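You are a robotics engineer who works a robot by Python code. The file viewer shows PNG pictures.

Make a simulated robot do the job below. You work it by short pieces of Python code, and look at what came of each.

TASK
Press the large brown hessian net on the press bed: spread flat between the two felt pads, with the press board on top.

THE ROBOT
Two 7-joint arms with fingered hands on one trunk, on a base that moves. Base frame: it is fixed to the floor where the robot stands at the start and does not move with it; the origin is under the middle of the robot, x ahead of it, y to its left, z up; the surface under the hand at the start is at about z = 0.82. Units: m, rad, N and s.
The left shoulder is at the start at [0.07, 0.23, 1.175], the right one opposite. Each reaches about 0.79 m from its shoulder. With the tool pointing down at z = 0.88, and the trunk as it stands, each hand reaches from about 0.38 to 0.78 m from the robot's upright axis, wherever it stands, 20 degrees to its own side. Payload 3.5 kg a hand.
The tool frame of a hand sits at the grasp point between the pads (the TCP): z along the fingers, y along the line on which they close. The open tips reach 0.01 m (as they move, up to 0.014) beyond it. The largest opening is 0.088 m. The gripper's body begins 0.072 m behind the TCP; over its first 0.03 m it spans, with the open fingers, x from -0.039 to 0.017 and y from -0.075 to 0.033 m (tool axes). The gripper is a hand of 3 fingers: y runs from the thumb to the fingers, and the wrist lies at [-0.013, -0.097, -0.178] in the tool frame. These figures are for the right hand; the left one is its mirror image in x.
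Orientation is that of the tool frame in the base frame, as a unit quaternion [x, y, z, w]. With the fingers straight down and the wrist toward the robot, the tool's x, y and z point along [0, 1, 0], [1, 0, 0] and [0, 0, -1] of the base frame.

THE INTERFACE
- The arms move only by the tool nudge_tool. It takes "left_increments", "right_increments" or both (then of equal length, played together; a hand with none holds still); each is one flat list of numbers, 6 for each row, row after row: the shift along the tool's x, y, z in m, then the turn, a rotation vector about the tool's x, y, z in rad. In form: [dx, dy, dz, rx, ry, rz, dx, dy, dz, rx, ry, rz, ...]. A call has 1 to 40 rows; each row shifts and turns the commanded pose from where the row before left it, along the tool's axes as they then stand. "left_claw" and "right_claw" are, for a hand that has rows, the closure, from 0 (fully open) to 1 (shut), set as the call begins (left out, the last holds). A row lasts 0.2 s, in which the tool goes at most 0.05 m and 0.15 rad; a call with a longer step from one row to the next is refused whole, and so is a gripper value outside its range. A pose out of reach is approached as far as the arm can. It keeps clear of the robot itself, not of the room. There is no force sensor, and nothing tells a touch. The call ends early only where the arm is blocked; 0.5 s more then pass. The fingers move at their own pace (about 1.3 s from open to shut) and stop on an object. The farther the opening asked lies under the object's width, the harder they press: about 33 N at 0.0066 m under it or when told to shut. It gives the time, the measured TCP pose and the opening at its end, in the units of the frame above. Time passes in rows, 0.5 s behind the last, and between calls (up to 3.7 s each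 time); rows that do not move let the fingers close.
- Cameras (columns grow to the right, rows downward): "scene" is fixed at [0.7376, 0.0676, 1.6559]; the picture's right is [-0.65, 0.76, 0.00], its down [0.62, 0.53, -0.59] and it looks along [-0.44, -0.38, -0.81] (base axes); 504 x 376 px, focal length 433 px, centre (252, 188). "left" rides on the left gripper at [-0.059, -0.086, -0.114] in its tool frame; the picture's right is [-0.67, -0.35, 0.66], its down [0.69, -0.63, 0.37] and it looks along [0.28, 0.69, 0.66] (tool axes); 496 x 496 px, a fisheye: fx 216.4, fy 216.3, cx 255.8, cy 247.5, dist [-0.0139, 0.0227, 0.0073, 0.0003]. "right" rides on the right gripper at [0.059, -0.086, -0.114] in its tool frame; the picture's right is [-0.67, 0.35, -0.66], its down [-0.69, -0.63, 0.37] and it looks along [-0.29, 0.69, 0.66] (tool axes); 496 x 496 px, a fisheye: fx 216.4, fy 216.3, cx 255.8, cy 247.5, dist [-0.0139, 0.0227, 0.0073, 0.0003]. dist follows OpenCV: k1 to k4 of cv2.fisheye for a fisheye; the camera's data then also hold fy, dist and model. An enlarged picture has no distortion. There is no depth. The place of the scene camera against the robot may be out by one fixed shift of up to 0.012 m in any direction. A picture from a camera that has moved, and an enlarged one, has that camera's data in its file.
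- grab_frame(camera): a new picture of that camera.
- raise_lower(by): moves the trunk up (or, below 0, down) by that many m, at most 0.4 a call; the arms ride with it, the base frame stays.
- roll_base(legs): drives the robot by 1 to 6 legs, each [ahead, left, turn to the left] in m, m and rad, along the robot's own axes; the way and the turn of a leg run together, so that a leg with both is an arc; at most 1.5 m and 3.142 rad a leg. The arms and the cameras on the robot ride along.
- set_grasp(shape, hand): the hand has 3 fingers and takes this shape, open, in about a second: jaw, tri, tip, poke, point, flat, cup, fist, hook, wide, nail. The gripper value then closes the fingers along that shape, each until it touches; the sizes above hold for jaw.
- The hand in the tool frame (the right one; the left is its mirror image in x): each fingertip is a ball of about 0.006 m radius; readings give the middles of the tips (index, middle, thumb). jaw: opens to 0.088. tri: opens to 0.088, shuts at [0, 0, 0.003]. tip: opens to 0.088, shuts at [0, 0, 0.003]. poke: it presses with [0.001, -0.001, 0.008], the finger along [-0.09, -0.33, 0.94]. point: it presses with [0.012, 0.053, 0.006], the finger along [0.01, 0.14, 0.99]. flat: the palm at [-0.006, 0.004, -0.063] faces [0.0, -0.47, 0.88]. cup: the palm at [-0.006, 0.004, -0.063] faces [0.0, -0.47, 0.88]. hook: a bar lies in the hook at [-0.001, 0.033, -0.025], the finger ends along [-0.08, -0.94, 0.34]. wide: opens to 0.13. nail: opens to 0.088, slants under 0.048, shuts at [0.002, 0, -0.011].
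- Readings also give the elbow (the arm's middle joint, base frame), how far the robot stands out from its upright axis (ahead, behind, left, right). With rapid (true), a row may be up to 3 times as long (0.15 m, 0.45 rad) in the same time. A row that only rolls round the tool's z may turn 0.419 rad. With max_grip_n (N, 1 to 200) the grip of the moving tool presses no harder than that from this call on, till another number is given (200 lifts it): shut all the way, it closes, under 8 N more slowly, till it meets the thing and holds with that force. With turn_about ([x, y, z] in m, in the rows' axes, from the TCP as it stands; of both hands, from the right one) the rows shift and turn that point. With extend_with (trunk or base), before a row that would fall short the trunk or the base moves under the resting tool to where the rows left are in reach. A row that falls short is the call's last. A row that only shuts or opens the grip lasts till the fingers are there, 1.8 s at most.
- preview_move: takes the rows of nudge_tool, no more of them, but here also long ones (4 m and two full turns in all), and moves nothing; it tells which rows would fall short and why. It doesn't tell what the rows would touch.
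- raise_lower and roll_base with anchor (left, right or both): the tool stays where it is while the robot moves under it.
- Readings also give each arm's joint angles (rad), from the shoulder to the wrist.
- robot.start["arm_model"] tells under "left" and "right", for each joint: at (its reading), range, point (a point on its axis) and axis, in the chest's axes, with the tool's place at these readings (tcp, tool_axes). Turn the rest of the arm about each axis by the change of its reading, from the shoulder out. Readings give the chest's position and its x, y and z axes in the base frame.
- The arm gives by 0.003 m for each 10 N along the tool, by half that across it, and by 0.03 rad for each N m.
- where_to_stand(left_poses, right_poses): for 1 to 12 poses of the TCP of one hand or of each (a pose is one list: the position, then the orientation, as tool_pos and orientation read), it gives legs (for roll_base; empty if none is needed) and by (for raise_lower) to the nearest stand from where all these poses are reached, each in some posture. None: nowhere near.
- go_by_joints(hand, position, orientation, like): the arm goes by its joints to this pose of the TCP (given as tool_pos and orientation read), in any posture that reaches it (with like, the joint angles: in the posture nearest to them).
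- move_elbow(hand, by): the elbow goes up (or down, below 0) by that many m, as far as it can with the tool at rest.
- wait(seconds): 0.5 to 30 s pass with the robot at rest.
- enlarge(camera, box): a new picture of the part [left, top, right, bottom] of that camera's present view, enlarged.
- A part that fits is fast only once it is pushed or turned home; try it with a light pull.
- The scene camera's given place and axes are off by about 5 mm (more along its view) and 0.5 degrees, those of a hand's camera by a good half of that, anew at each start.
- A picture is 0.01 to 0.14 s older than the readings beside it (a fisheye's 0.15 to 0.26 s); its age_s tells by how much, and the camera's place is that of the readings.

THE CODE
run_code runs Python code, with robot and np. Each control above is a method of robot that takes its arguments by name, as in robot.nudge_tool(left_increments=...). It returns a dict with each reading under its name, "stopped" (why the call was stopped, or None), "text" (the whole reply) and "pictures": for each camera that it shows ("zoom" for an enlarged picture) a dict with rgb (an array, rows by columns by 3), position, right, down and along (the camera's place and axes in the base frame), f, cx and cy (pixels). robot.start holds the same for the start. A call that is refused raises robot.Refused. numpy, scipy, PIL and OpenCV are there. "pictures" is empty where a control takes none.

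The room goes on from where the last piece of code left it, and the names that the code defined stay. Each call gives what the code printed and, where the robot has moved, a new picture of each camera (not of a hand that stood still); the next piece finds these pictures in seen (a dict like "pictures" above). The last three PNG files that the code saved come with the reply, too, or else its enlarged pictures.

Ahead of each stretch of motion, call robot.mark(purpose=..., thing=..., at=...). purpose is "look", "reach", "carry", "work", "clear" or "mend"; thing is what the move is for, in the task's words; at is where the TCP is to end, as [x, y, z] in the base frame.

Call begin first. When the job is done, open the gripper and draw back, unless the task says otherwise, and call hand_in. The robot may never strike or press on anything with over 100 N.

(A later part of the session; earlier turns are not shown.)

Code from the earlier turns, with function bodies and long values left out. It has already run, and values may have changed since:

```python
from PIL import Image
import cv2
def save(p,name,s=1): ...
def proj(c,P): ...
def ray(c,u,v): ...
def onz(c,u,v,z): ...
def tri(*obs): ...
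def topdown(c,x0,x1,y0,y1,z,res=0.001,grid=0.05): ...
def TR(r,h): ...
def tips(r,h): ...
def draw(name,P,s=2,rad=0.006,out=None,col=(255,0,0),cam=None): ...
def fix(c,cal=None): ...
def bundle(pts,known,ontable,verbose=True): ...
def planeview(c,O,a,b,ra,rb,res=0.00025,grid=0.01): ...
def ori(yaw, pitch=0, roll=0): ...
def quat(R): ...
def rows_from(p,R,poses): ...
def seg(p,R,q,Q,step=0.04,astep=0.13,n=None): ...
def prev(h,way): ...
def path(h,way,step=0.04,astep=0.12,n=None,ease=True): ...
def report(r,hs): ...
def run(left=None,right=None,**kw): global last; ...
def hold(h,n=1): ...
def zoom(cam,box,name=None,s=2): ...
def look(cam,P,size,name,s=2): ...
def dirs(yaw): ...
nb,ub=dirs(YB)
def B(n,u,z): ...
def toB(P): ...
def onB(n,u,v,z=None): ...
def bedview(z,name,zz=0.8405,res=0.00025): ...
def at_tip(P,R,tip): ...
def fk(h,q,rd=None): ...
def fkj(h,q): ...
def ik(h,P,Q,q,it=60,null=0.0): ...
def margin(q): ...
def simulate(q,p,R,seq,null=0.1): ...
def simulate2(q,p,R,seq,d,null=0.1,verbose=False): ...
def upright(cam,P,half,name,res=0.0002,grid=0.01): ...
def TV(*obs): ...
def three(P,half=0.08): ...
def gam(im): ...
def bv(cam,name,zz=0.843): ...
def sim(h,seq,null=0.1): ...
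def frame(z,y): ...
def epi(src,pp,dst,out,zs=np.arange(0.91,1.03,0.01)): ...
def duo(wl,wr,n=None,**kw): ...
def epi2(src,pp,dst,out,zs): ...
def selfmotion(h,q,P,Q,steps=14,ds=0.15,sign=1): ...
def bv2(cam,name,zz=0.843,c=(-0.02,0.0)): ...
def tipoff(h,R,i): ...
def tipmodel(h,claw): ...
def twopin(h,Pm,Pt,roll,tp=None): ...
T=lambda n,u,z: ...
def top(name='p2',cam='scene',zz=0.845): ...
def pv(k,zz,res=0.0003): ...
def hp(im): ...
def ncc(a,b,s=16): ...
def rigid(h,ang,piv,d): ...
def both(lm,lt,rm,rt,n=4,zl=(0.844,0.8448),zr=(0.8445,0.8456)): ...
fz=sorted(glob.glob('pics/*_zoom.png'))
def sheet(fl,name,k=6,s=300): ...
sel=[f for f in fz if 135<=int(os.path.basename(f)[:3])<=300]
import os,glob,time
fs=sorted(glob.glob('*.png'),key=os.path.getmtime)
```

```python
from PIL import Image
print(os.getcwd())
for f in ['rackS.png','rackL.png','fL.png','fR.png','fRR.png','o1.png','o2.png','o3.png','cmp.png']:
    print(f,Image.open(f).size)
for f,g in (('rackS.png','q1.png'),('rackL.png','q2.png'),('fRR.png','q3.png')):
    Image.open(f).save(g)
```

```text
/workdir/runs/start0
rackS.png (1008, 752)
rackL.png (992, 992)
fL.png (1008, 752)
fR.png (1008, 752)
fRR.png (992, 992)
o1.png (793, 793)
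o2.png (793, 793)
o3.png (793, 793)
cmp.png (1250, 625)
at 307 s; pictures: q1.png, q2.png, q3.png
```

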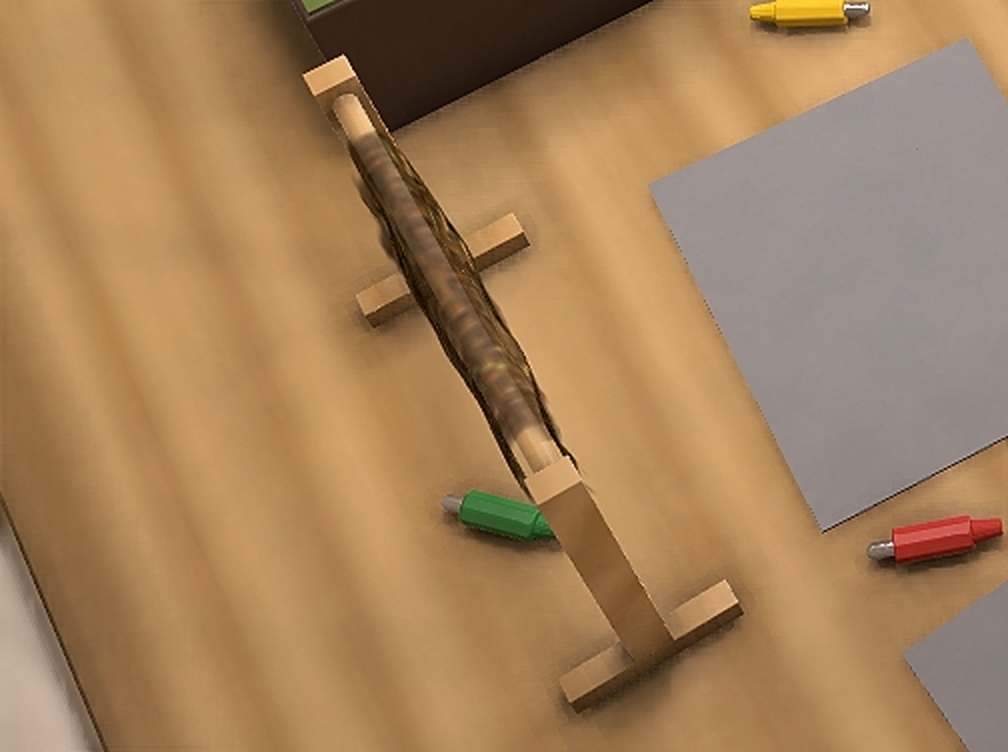

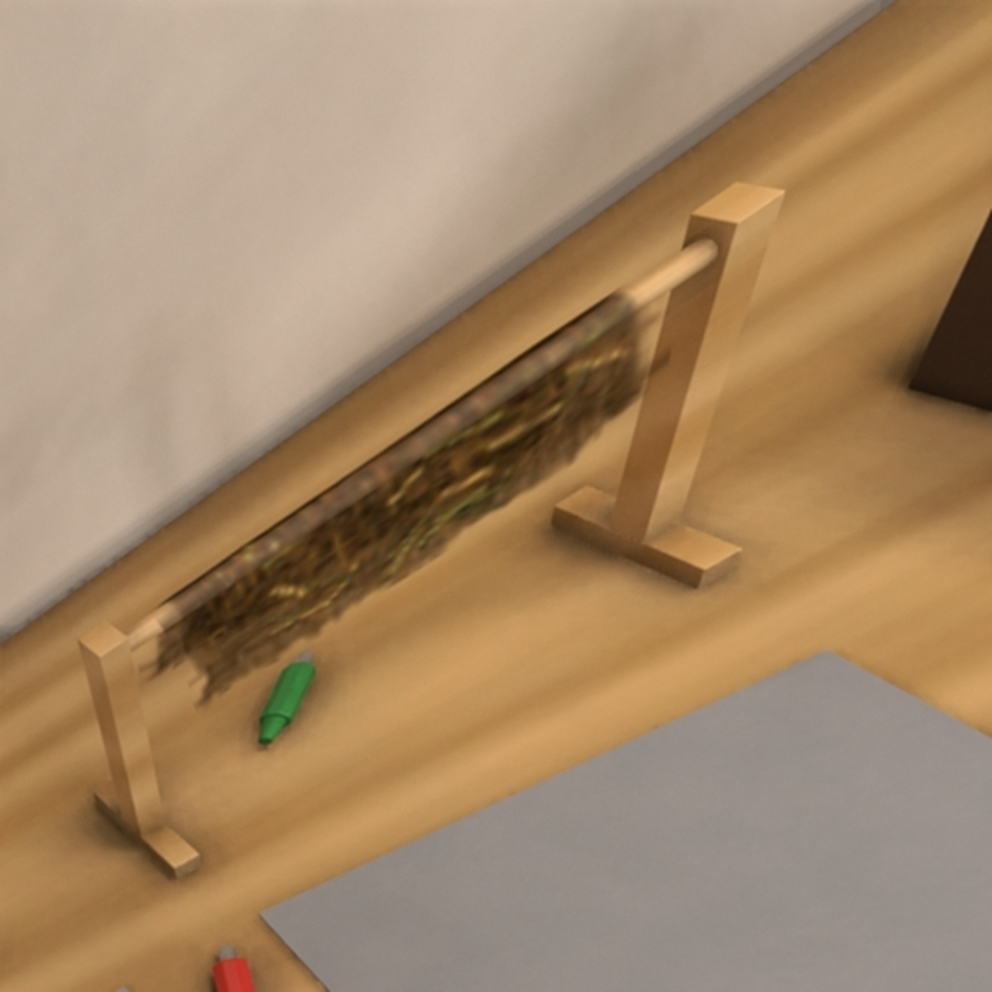

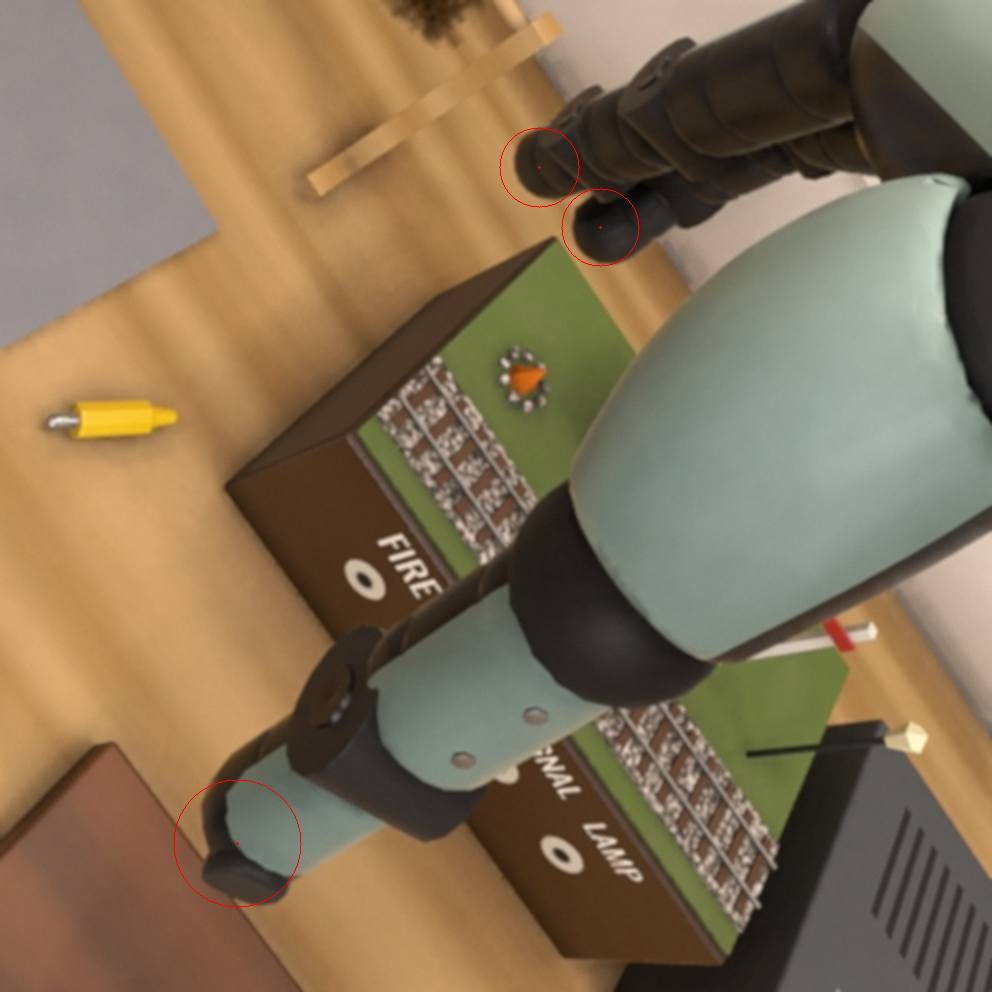

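View /workdir/runs/start0/cmp.png

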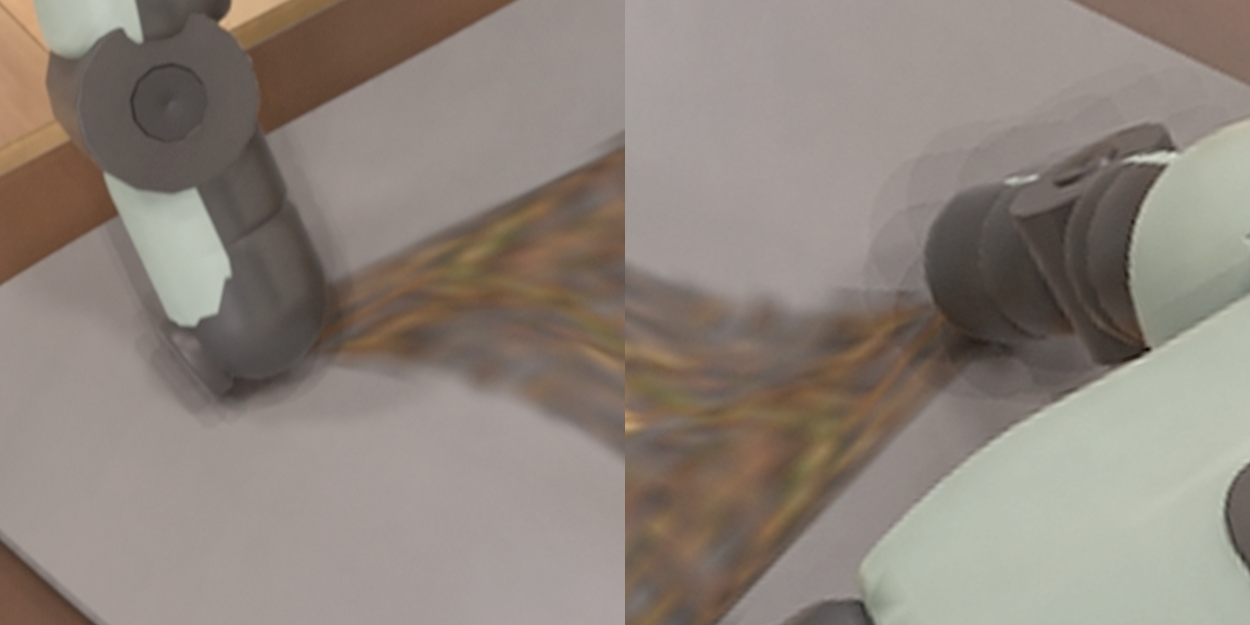

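```python
def sheet(fs,name,w=500,cols=3):
    ims=[Image.open(f).convert('RGB') for f in fs]
    rows=(len(ims)+cols-1)//cols; S=Image.new('RGB',(w*cols,w*rows))
    from PIL import ImageDraw
    for i,(im,f) in enumerate(zip(ims,fs)):
        im=im.copy(); im.thumbnail((w,w)); S.paste(im,((i%cols)*w,(i//cols)*w)); ImageDraw.Draw(S).text(((i%cols)*w+4,(i//cols)*w+4),f,fill=(255,0,0))
    S.save(name)
sheet(['o1.png','o2.png','o3.png','a3.png','lab.png','n1.png','ad.png','bd.png','cd.png'],'q1.png')
sheet(['eb.png','b2.png','ea.png','a2.png','c2.png','ab.png','s_old.png','k1.png','k2.png'],'q2.png')
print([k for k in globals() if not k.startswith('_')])
```

```text
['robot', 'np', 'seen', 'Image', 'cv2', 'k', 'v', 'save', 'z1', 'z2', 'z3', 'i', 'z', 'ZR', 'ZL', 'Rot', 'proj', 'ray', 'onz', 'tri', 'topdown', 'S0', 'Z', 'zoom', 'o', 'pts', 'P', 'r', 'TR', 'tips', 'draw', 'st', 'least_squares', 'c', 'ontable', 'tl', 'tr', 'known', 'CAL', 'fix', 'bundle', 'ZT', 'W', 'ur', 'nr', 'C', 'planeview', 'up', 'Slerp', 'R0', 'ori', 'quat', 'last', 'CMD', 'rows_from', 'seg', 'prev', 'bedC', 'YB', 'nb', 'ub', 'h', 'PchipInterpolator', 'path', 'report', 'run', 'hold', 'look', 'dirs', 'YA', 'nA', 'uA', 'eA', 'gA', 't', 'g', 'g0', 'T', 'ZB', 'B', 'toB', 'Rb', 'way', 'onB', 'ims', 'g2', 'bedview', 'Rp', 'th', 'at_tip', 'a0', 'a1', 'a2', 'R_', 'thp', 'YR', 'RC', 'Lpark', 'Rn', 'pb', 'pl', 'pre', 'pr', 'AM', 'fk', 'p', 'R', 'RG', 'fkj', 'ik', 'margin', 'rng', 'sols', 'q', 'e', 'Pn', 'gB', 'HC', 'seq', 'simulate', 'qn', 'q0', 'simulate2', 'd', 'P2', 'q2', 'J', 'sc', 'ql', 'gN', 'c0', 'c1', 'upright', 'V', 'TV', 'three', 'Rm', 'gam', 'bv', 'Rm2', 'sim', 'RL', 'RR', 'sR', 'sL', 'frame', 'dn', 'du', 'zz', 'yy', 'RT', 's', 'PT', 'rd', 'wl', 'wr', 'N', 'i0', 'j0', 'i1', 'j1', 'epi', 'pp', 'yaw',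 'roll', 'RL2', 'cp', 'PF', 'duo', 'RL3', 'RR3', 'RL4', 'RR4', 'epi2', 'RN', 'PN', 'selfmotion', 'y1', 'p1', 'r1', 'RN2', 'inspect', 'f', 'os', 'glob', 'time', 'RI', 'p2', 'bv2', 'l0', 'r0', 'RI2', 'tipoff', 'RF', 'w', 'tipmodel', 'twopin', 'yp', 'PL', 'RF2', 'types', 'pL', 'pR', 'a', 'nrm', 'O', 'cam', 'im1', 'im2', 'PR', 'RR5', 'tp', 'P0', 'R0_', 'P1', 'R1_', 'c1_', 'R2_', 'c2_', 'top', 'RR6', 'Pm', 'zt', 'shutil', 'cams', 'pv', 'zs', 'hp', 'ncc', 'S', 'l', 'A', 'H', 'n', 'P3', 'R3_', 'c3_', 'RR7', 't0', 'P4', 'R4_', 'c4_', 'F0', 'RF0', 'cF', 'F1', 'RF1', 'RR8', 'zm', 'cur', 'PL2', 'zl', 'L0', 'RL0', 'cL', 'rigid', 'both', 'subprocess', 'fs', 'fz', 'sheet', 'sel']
at 307 s; pictures: q1.png, q2.png
```

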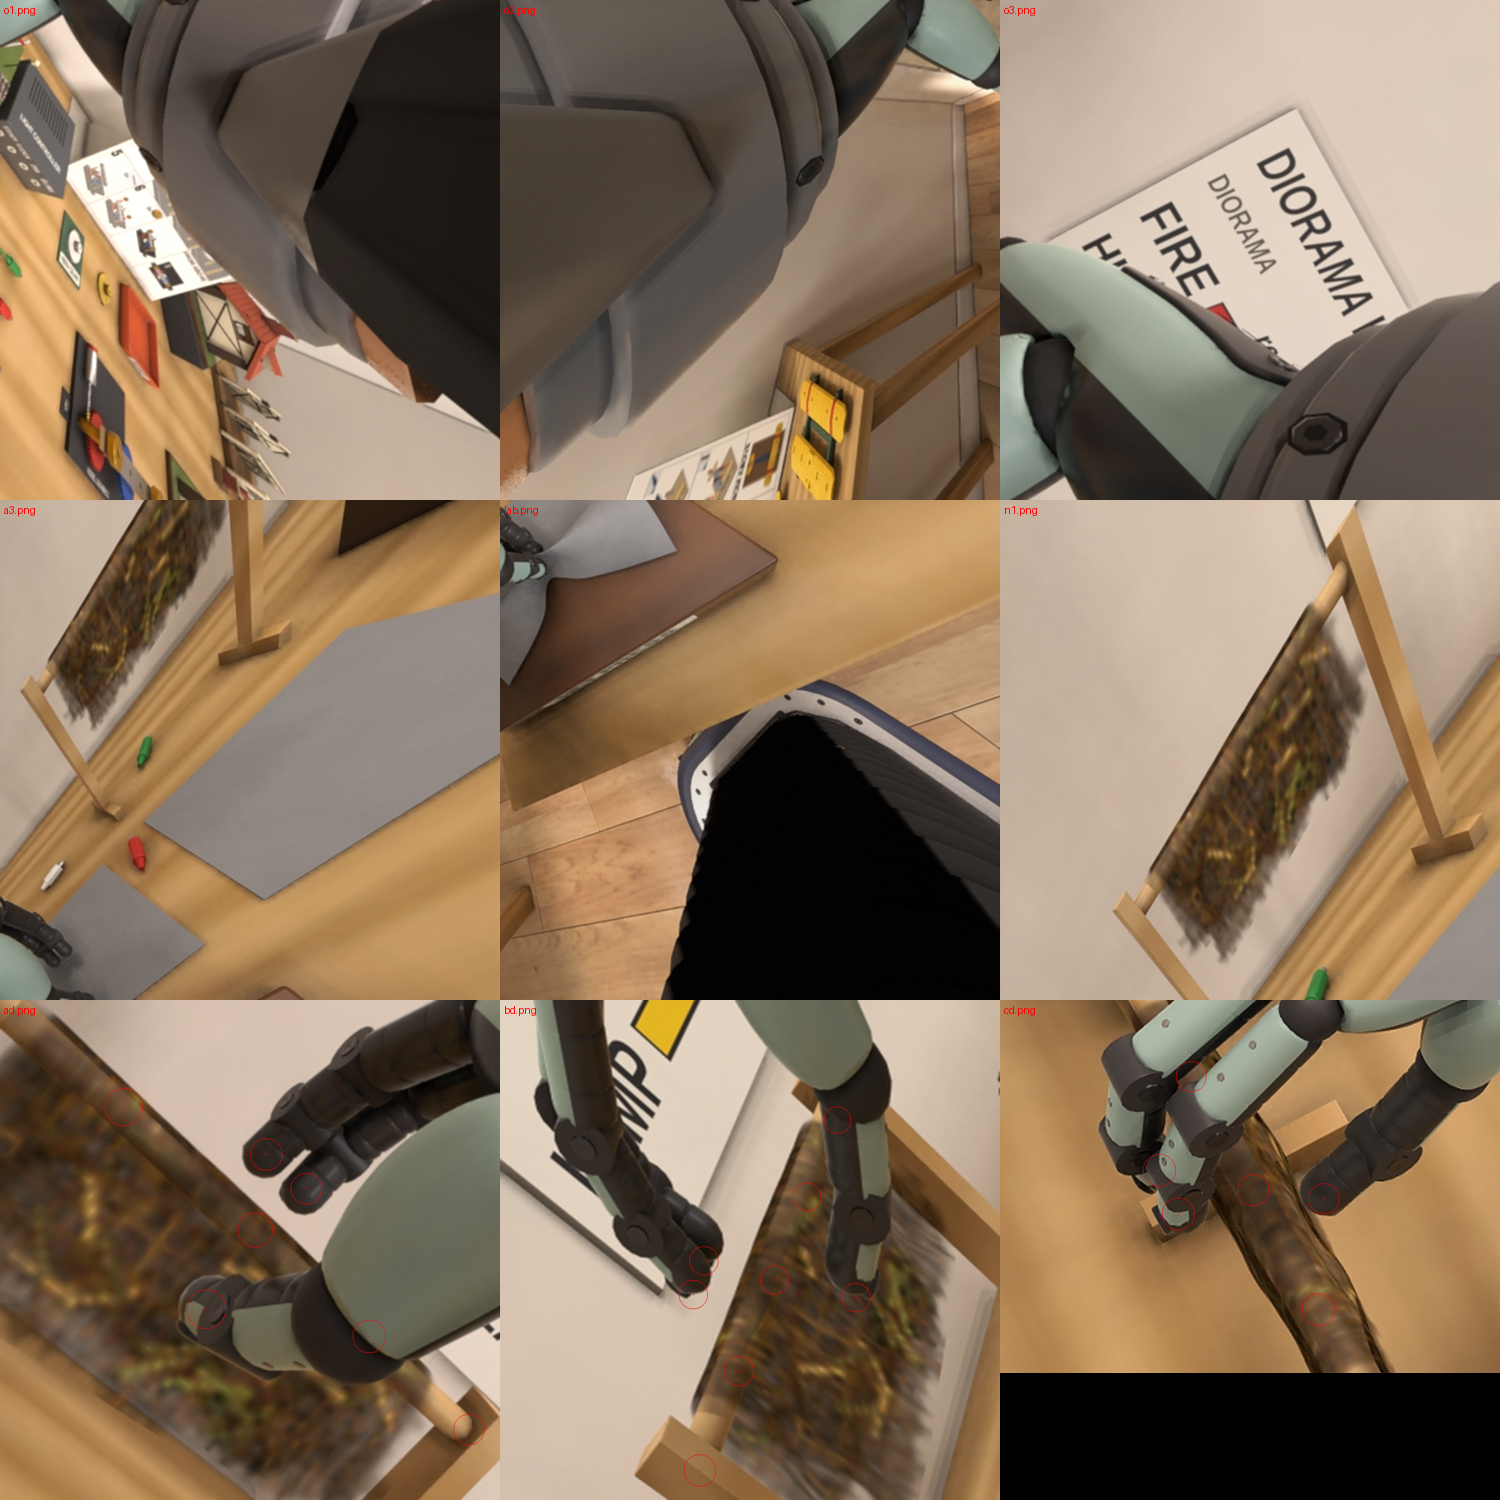

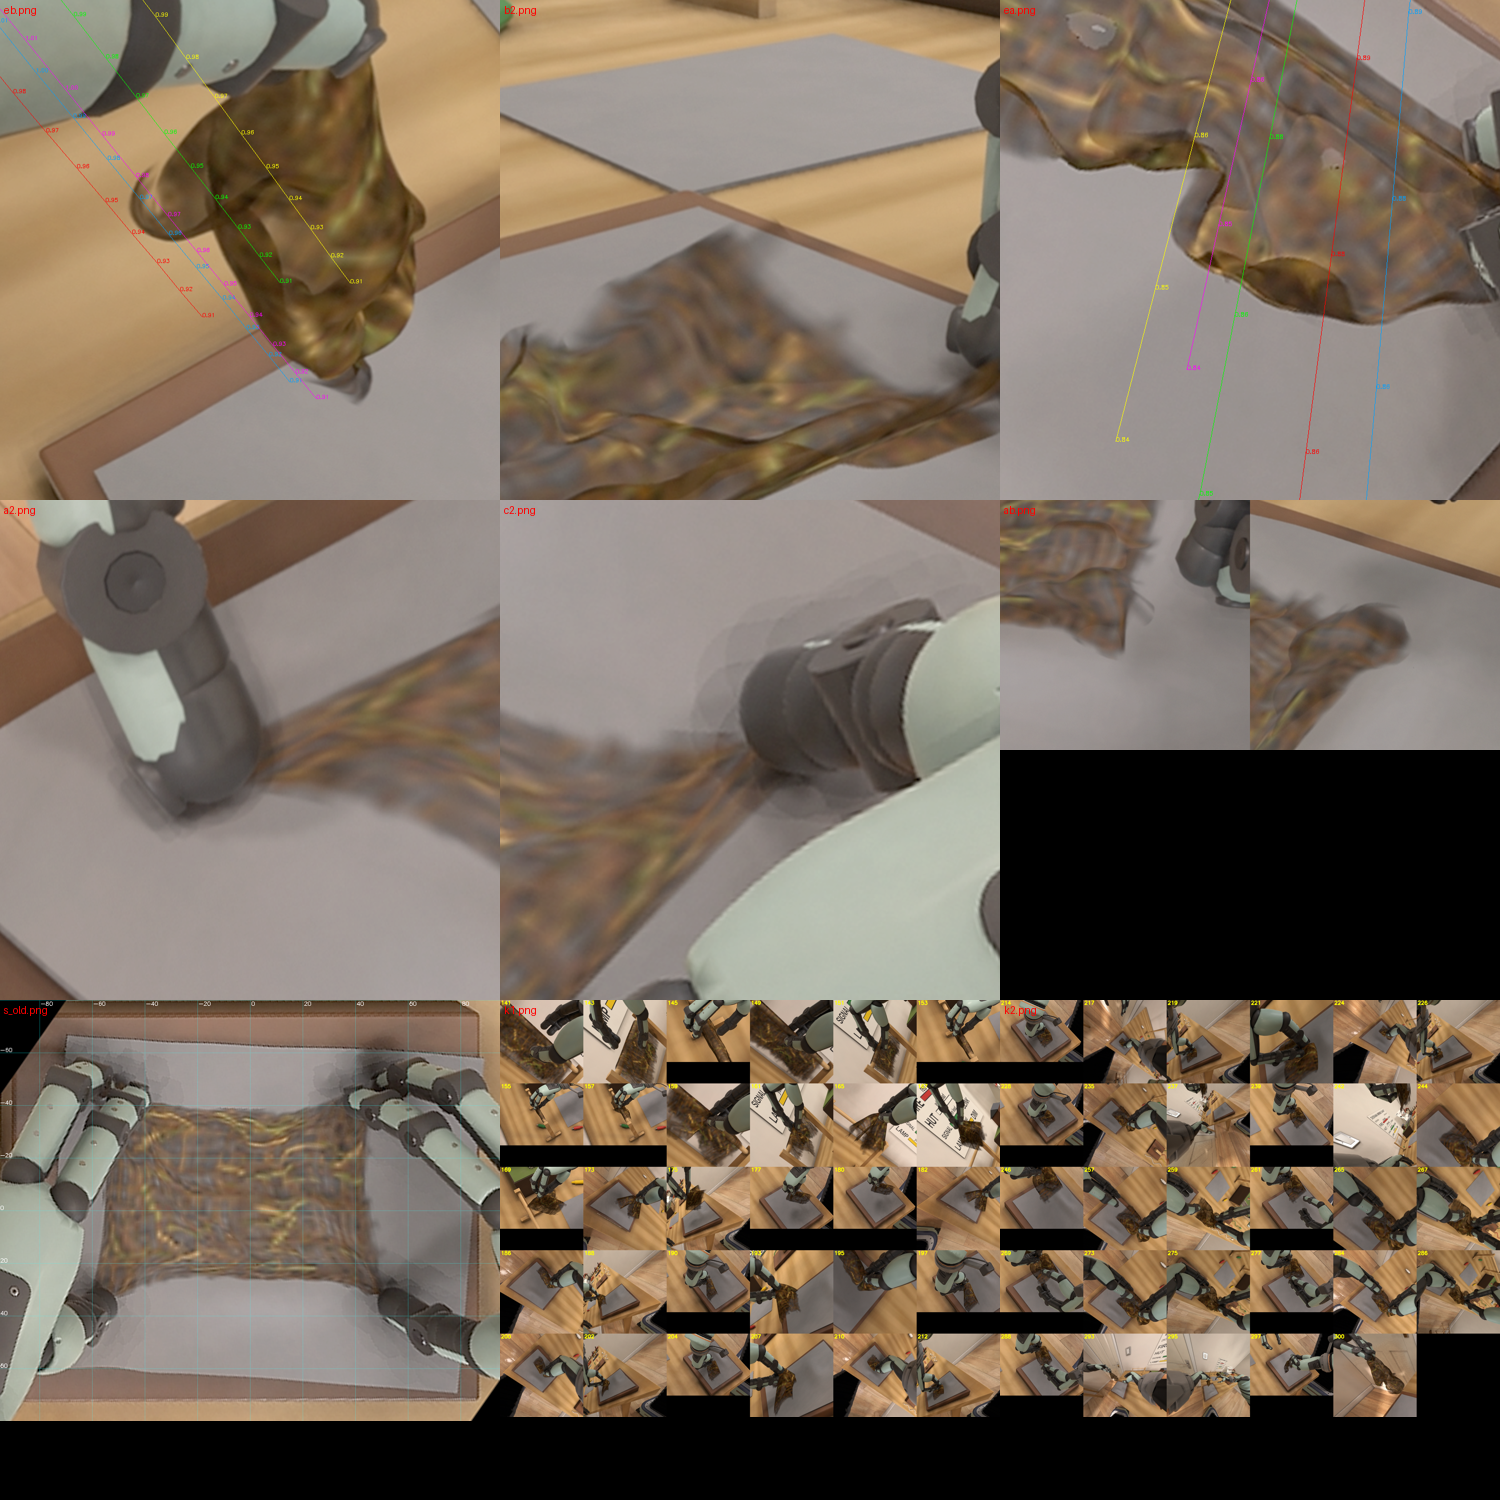

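```python
def close(cam,P,half,res=0.0001,g=0.7):
    z=look(cam,P,half*2.8,None)
    im=planeview(fix(z),np.array(P),-ub,-nb,(-half,half),(-half,half),res=res,grid=0)
    return (255*(im/255.)**g).astype(np.uint8)
ims=[]
for cam in ('right','left'):
    row=[close(cam,B(*p,0.844),0.025) for p in ((0.04,0.0),(-0.022,0.0),(0.01,0.048 if cam=='left' else -0.046))]
    ims.append(np.hstack(row))
save(np.vstack(ims),'q1.png')
```

```text
at 307 s; pictures: q1.png
```

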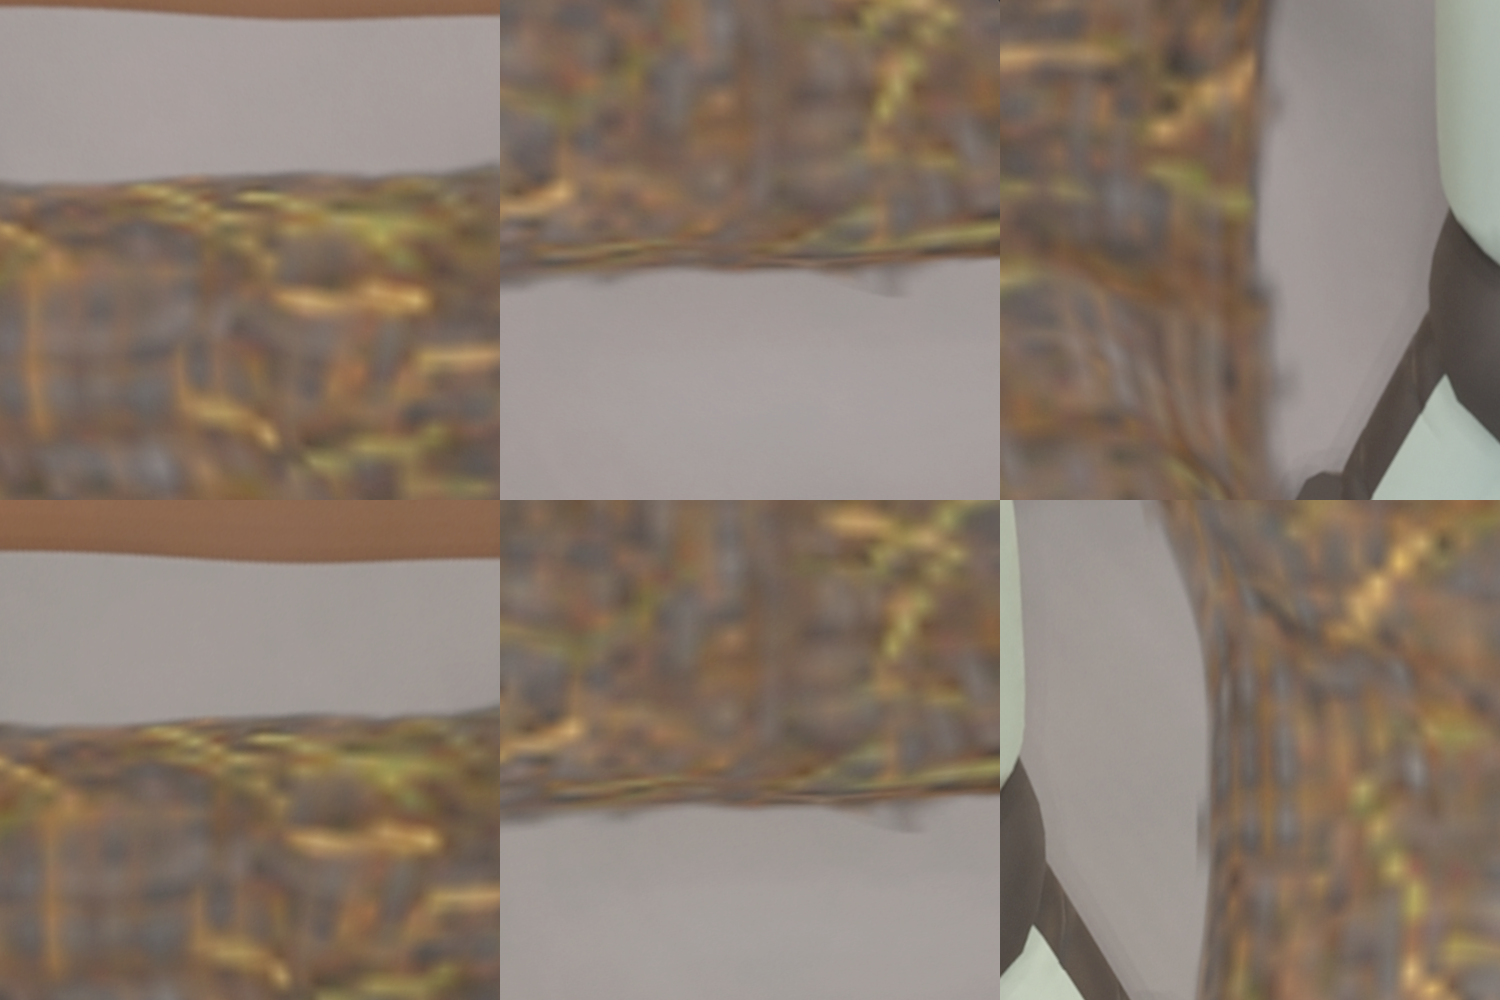

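```python
num=lambda f:int(os.path.basename(f)[:3])
s1=[f for f in fz if 296<=num(f)<=345][:20]; s2=[f for f in fz if 345<num(f)<=420][:20]
sheet(s1,'q1.png',w=320,cols=5); sheet(s2,'q2.png',w=320,cols=5)
```

```text
at 307 s; pictures: q1.png, q2.png
```

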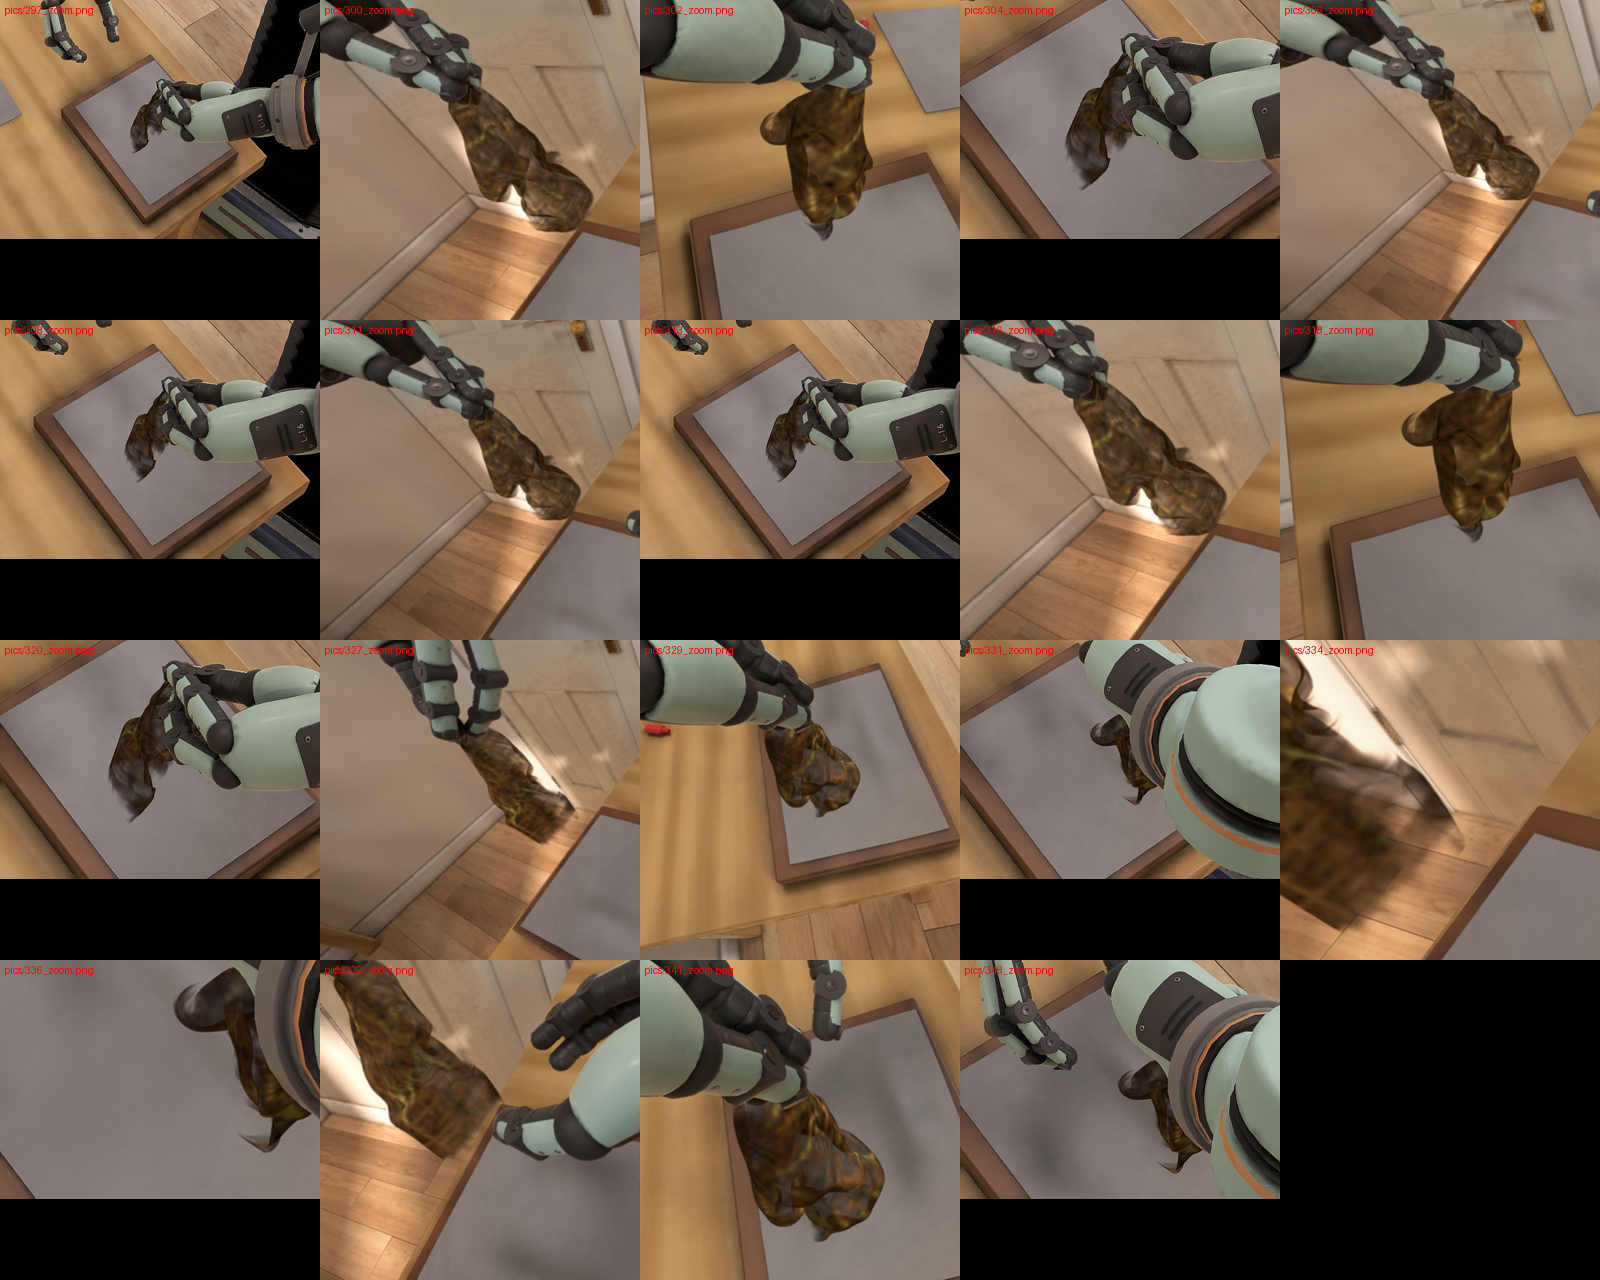

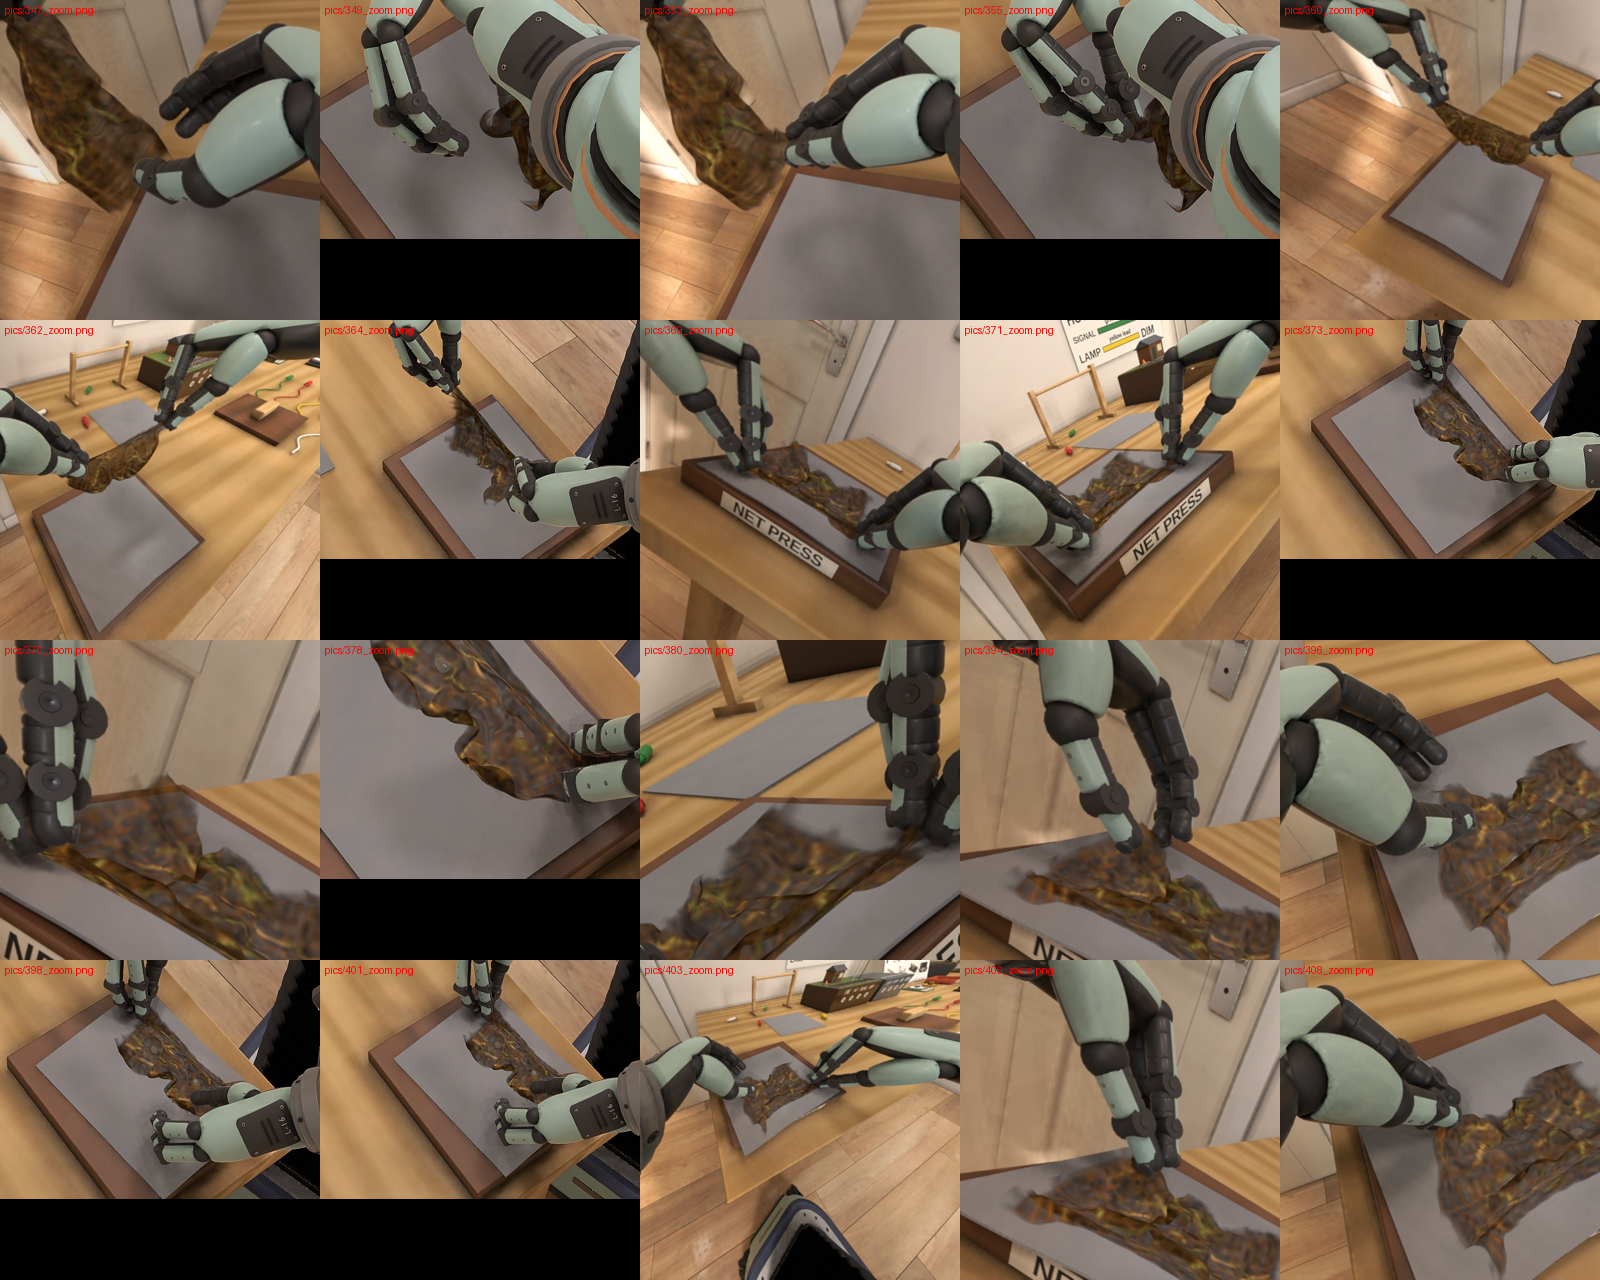

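```python
sc_=[f for f in fz if num(f)>420 and Image.open(f).size[0]!=Image.open(f).size[1] and abs(Image.open(f).size[0]/Image.open(f).size[1]-1.34)<0.03]
print(len(sc_))
def sheet2(fs,name,w=400,cols=4):
    from PIL import ImageDraw
    h=int(w*0.75); rows=(len(fs)+cols-1)//cols; S=Image.new('RGB',(w*cols,h*rows))
    for i,f in enumerate(fs):
        im=Image.open(f).convert('RGB').resize((w,h),Image.LANCZOS); S.paste(im,((i%cols)*w,(i//cols)*h)); ImageDraw.Draw(S).text(((i%cols)*w+4,(i//cols)*h+4),f[5:8],fill=(255,0,0))
    S.save(name)
k=len(sc_); idx=np.unique(np.linspace(0,k-1,40).astype(int)); ss=[sc_[i] for i in idx]
sheet2(ss[:20],'q1.png'); sheet2(ss[20:],'q2.png')
```

```text
52
at 307 s; pictures: q1.png, q2.png
```

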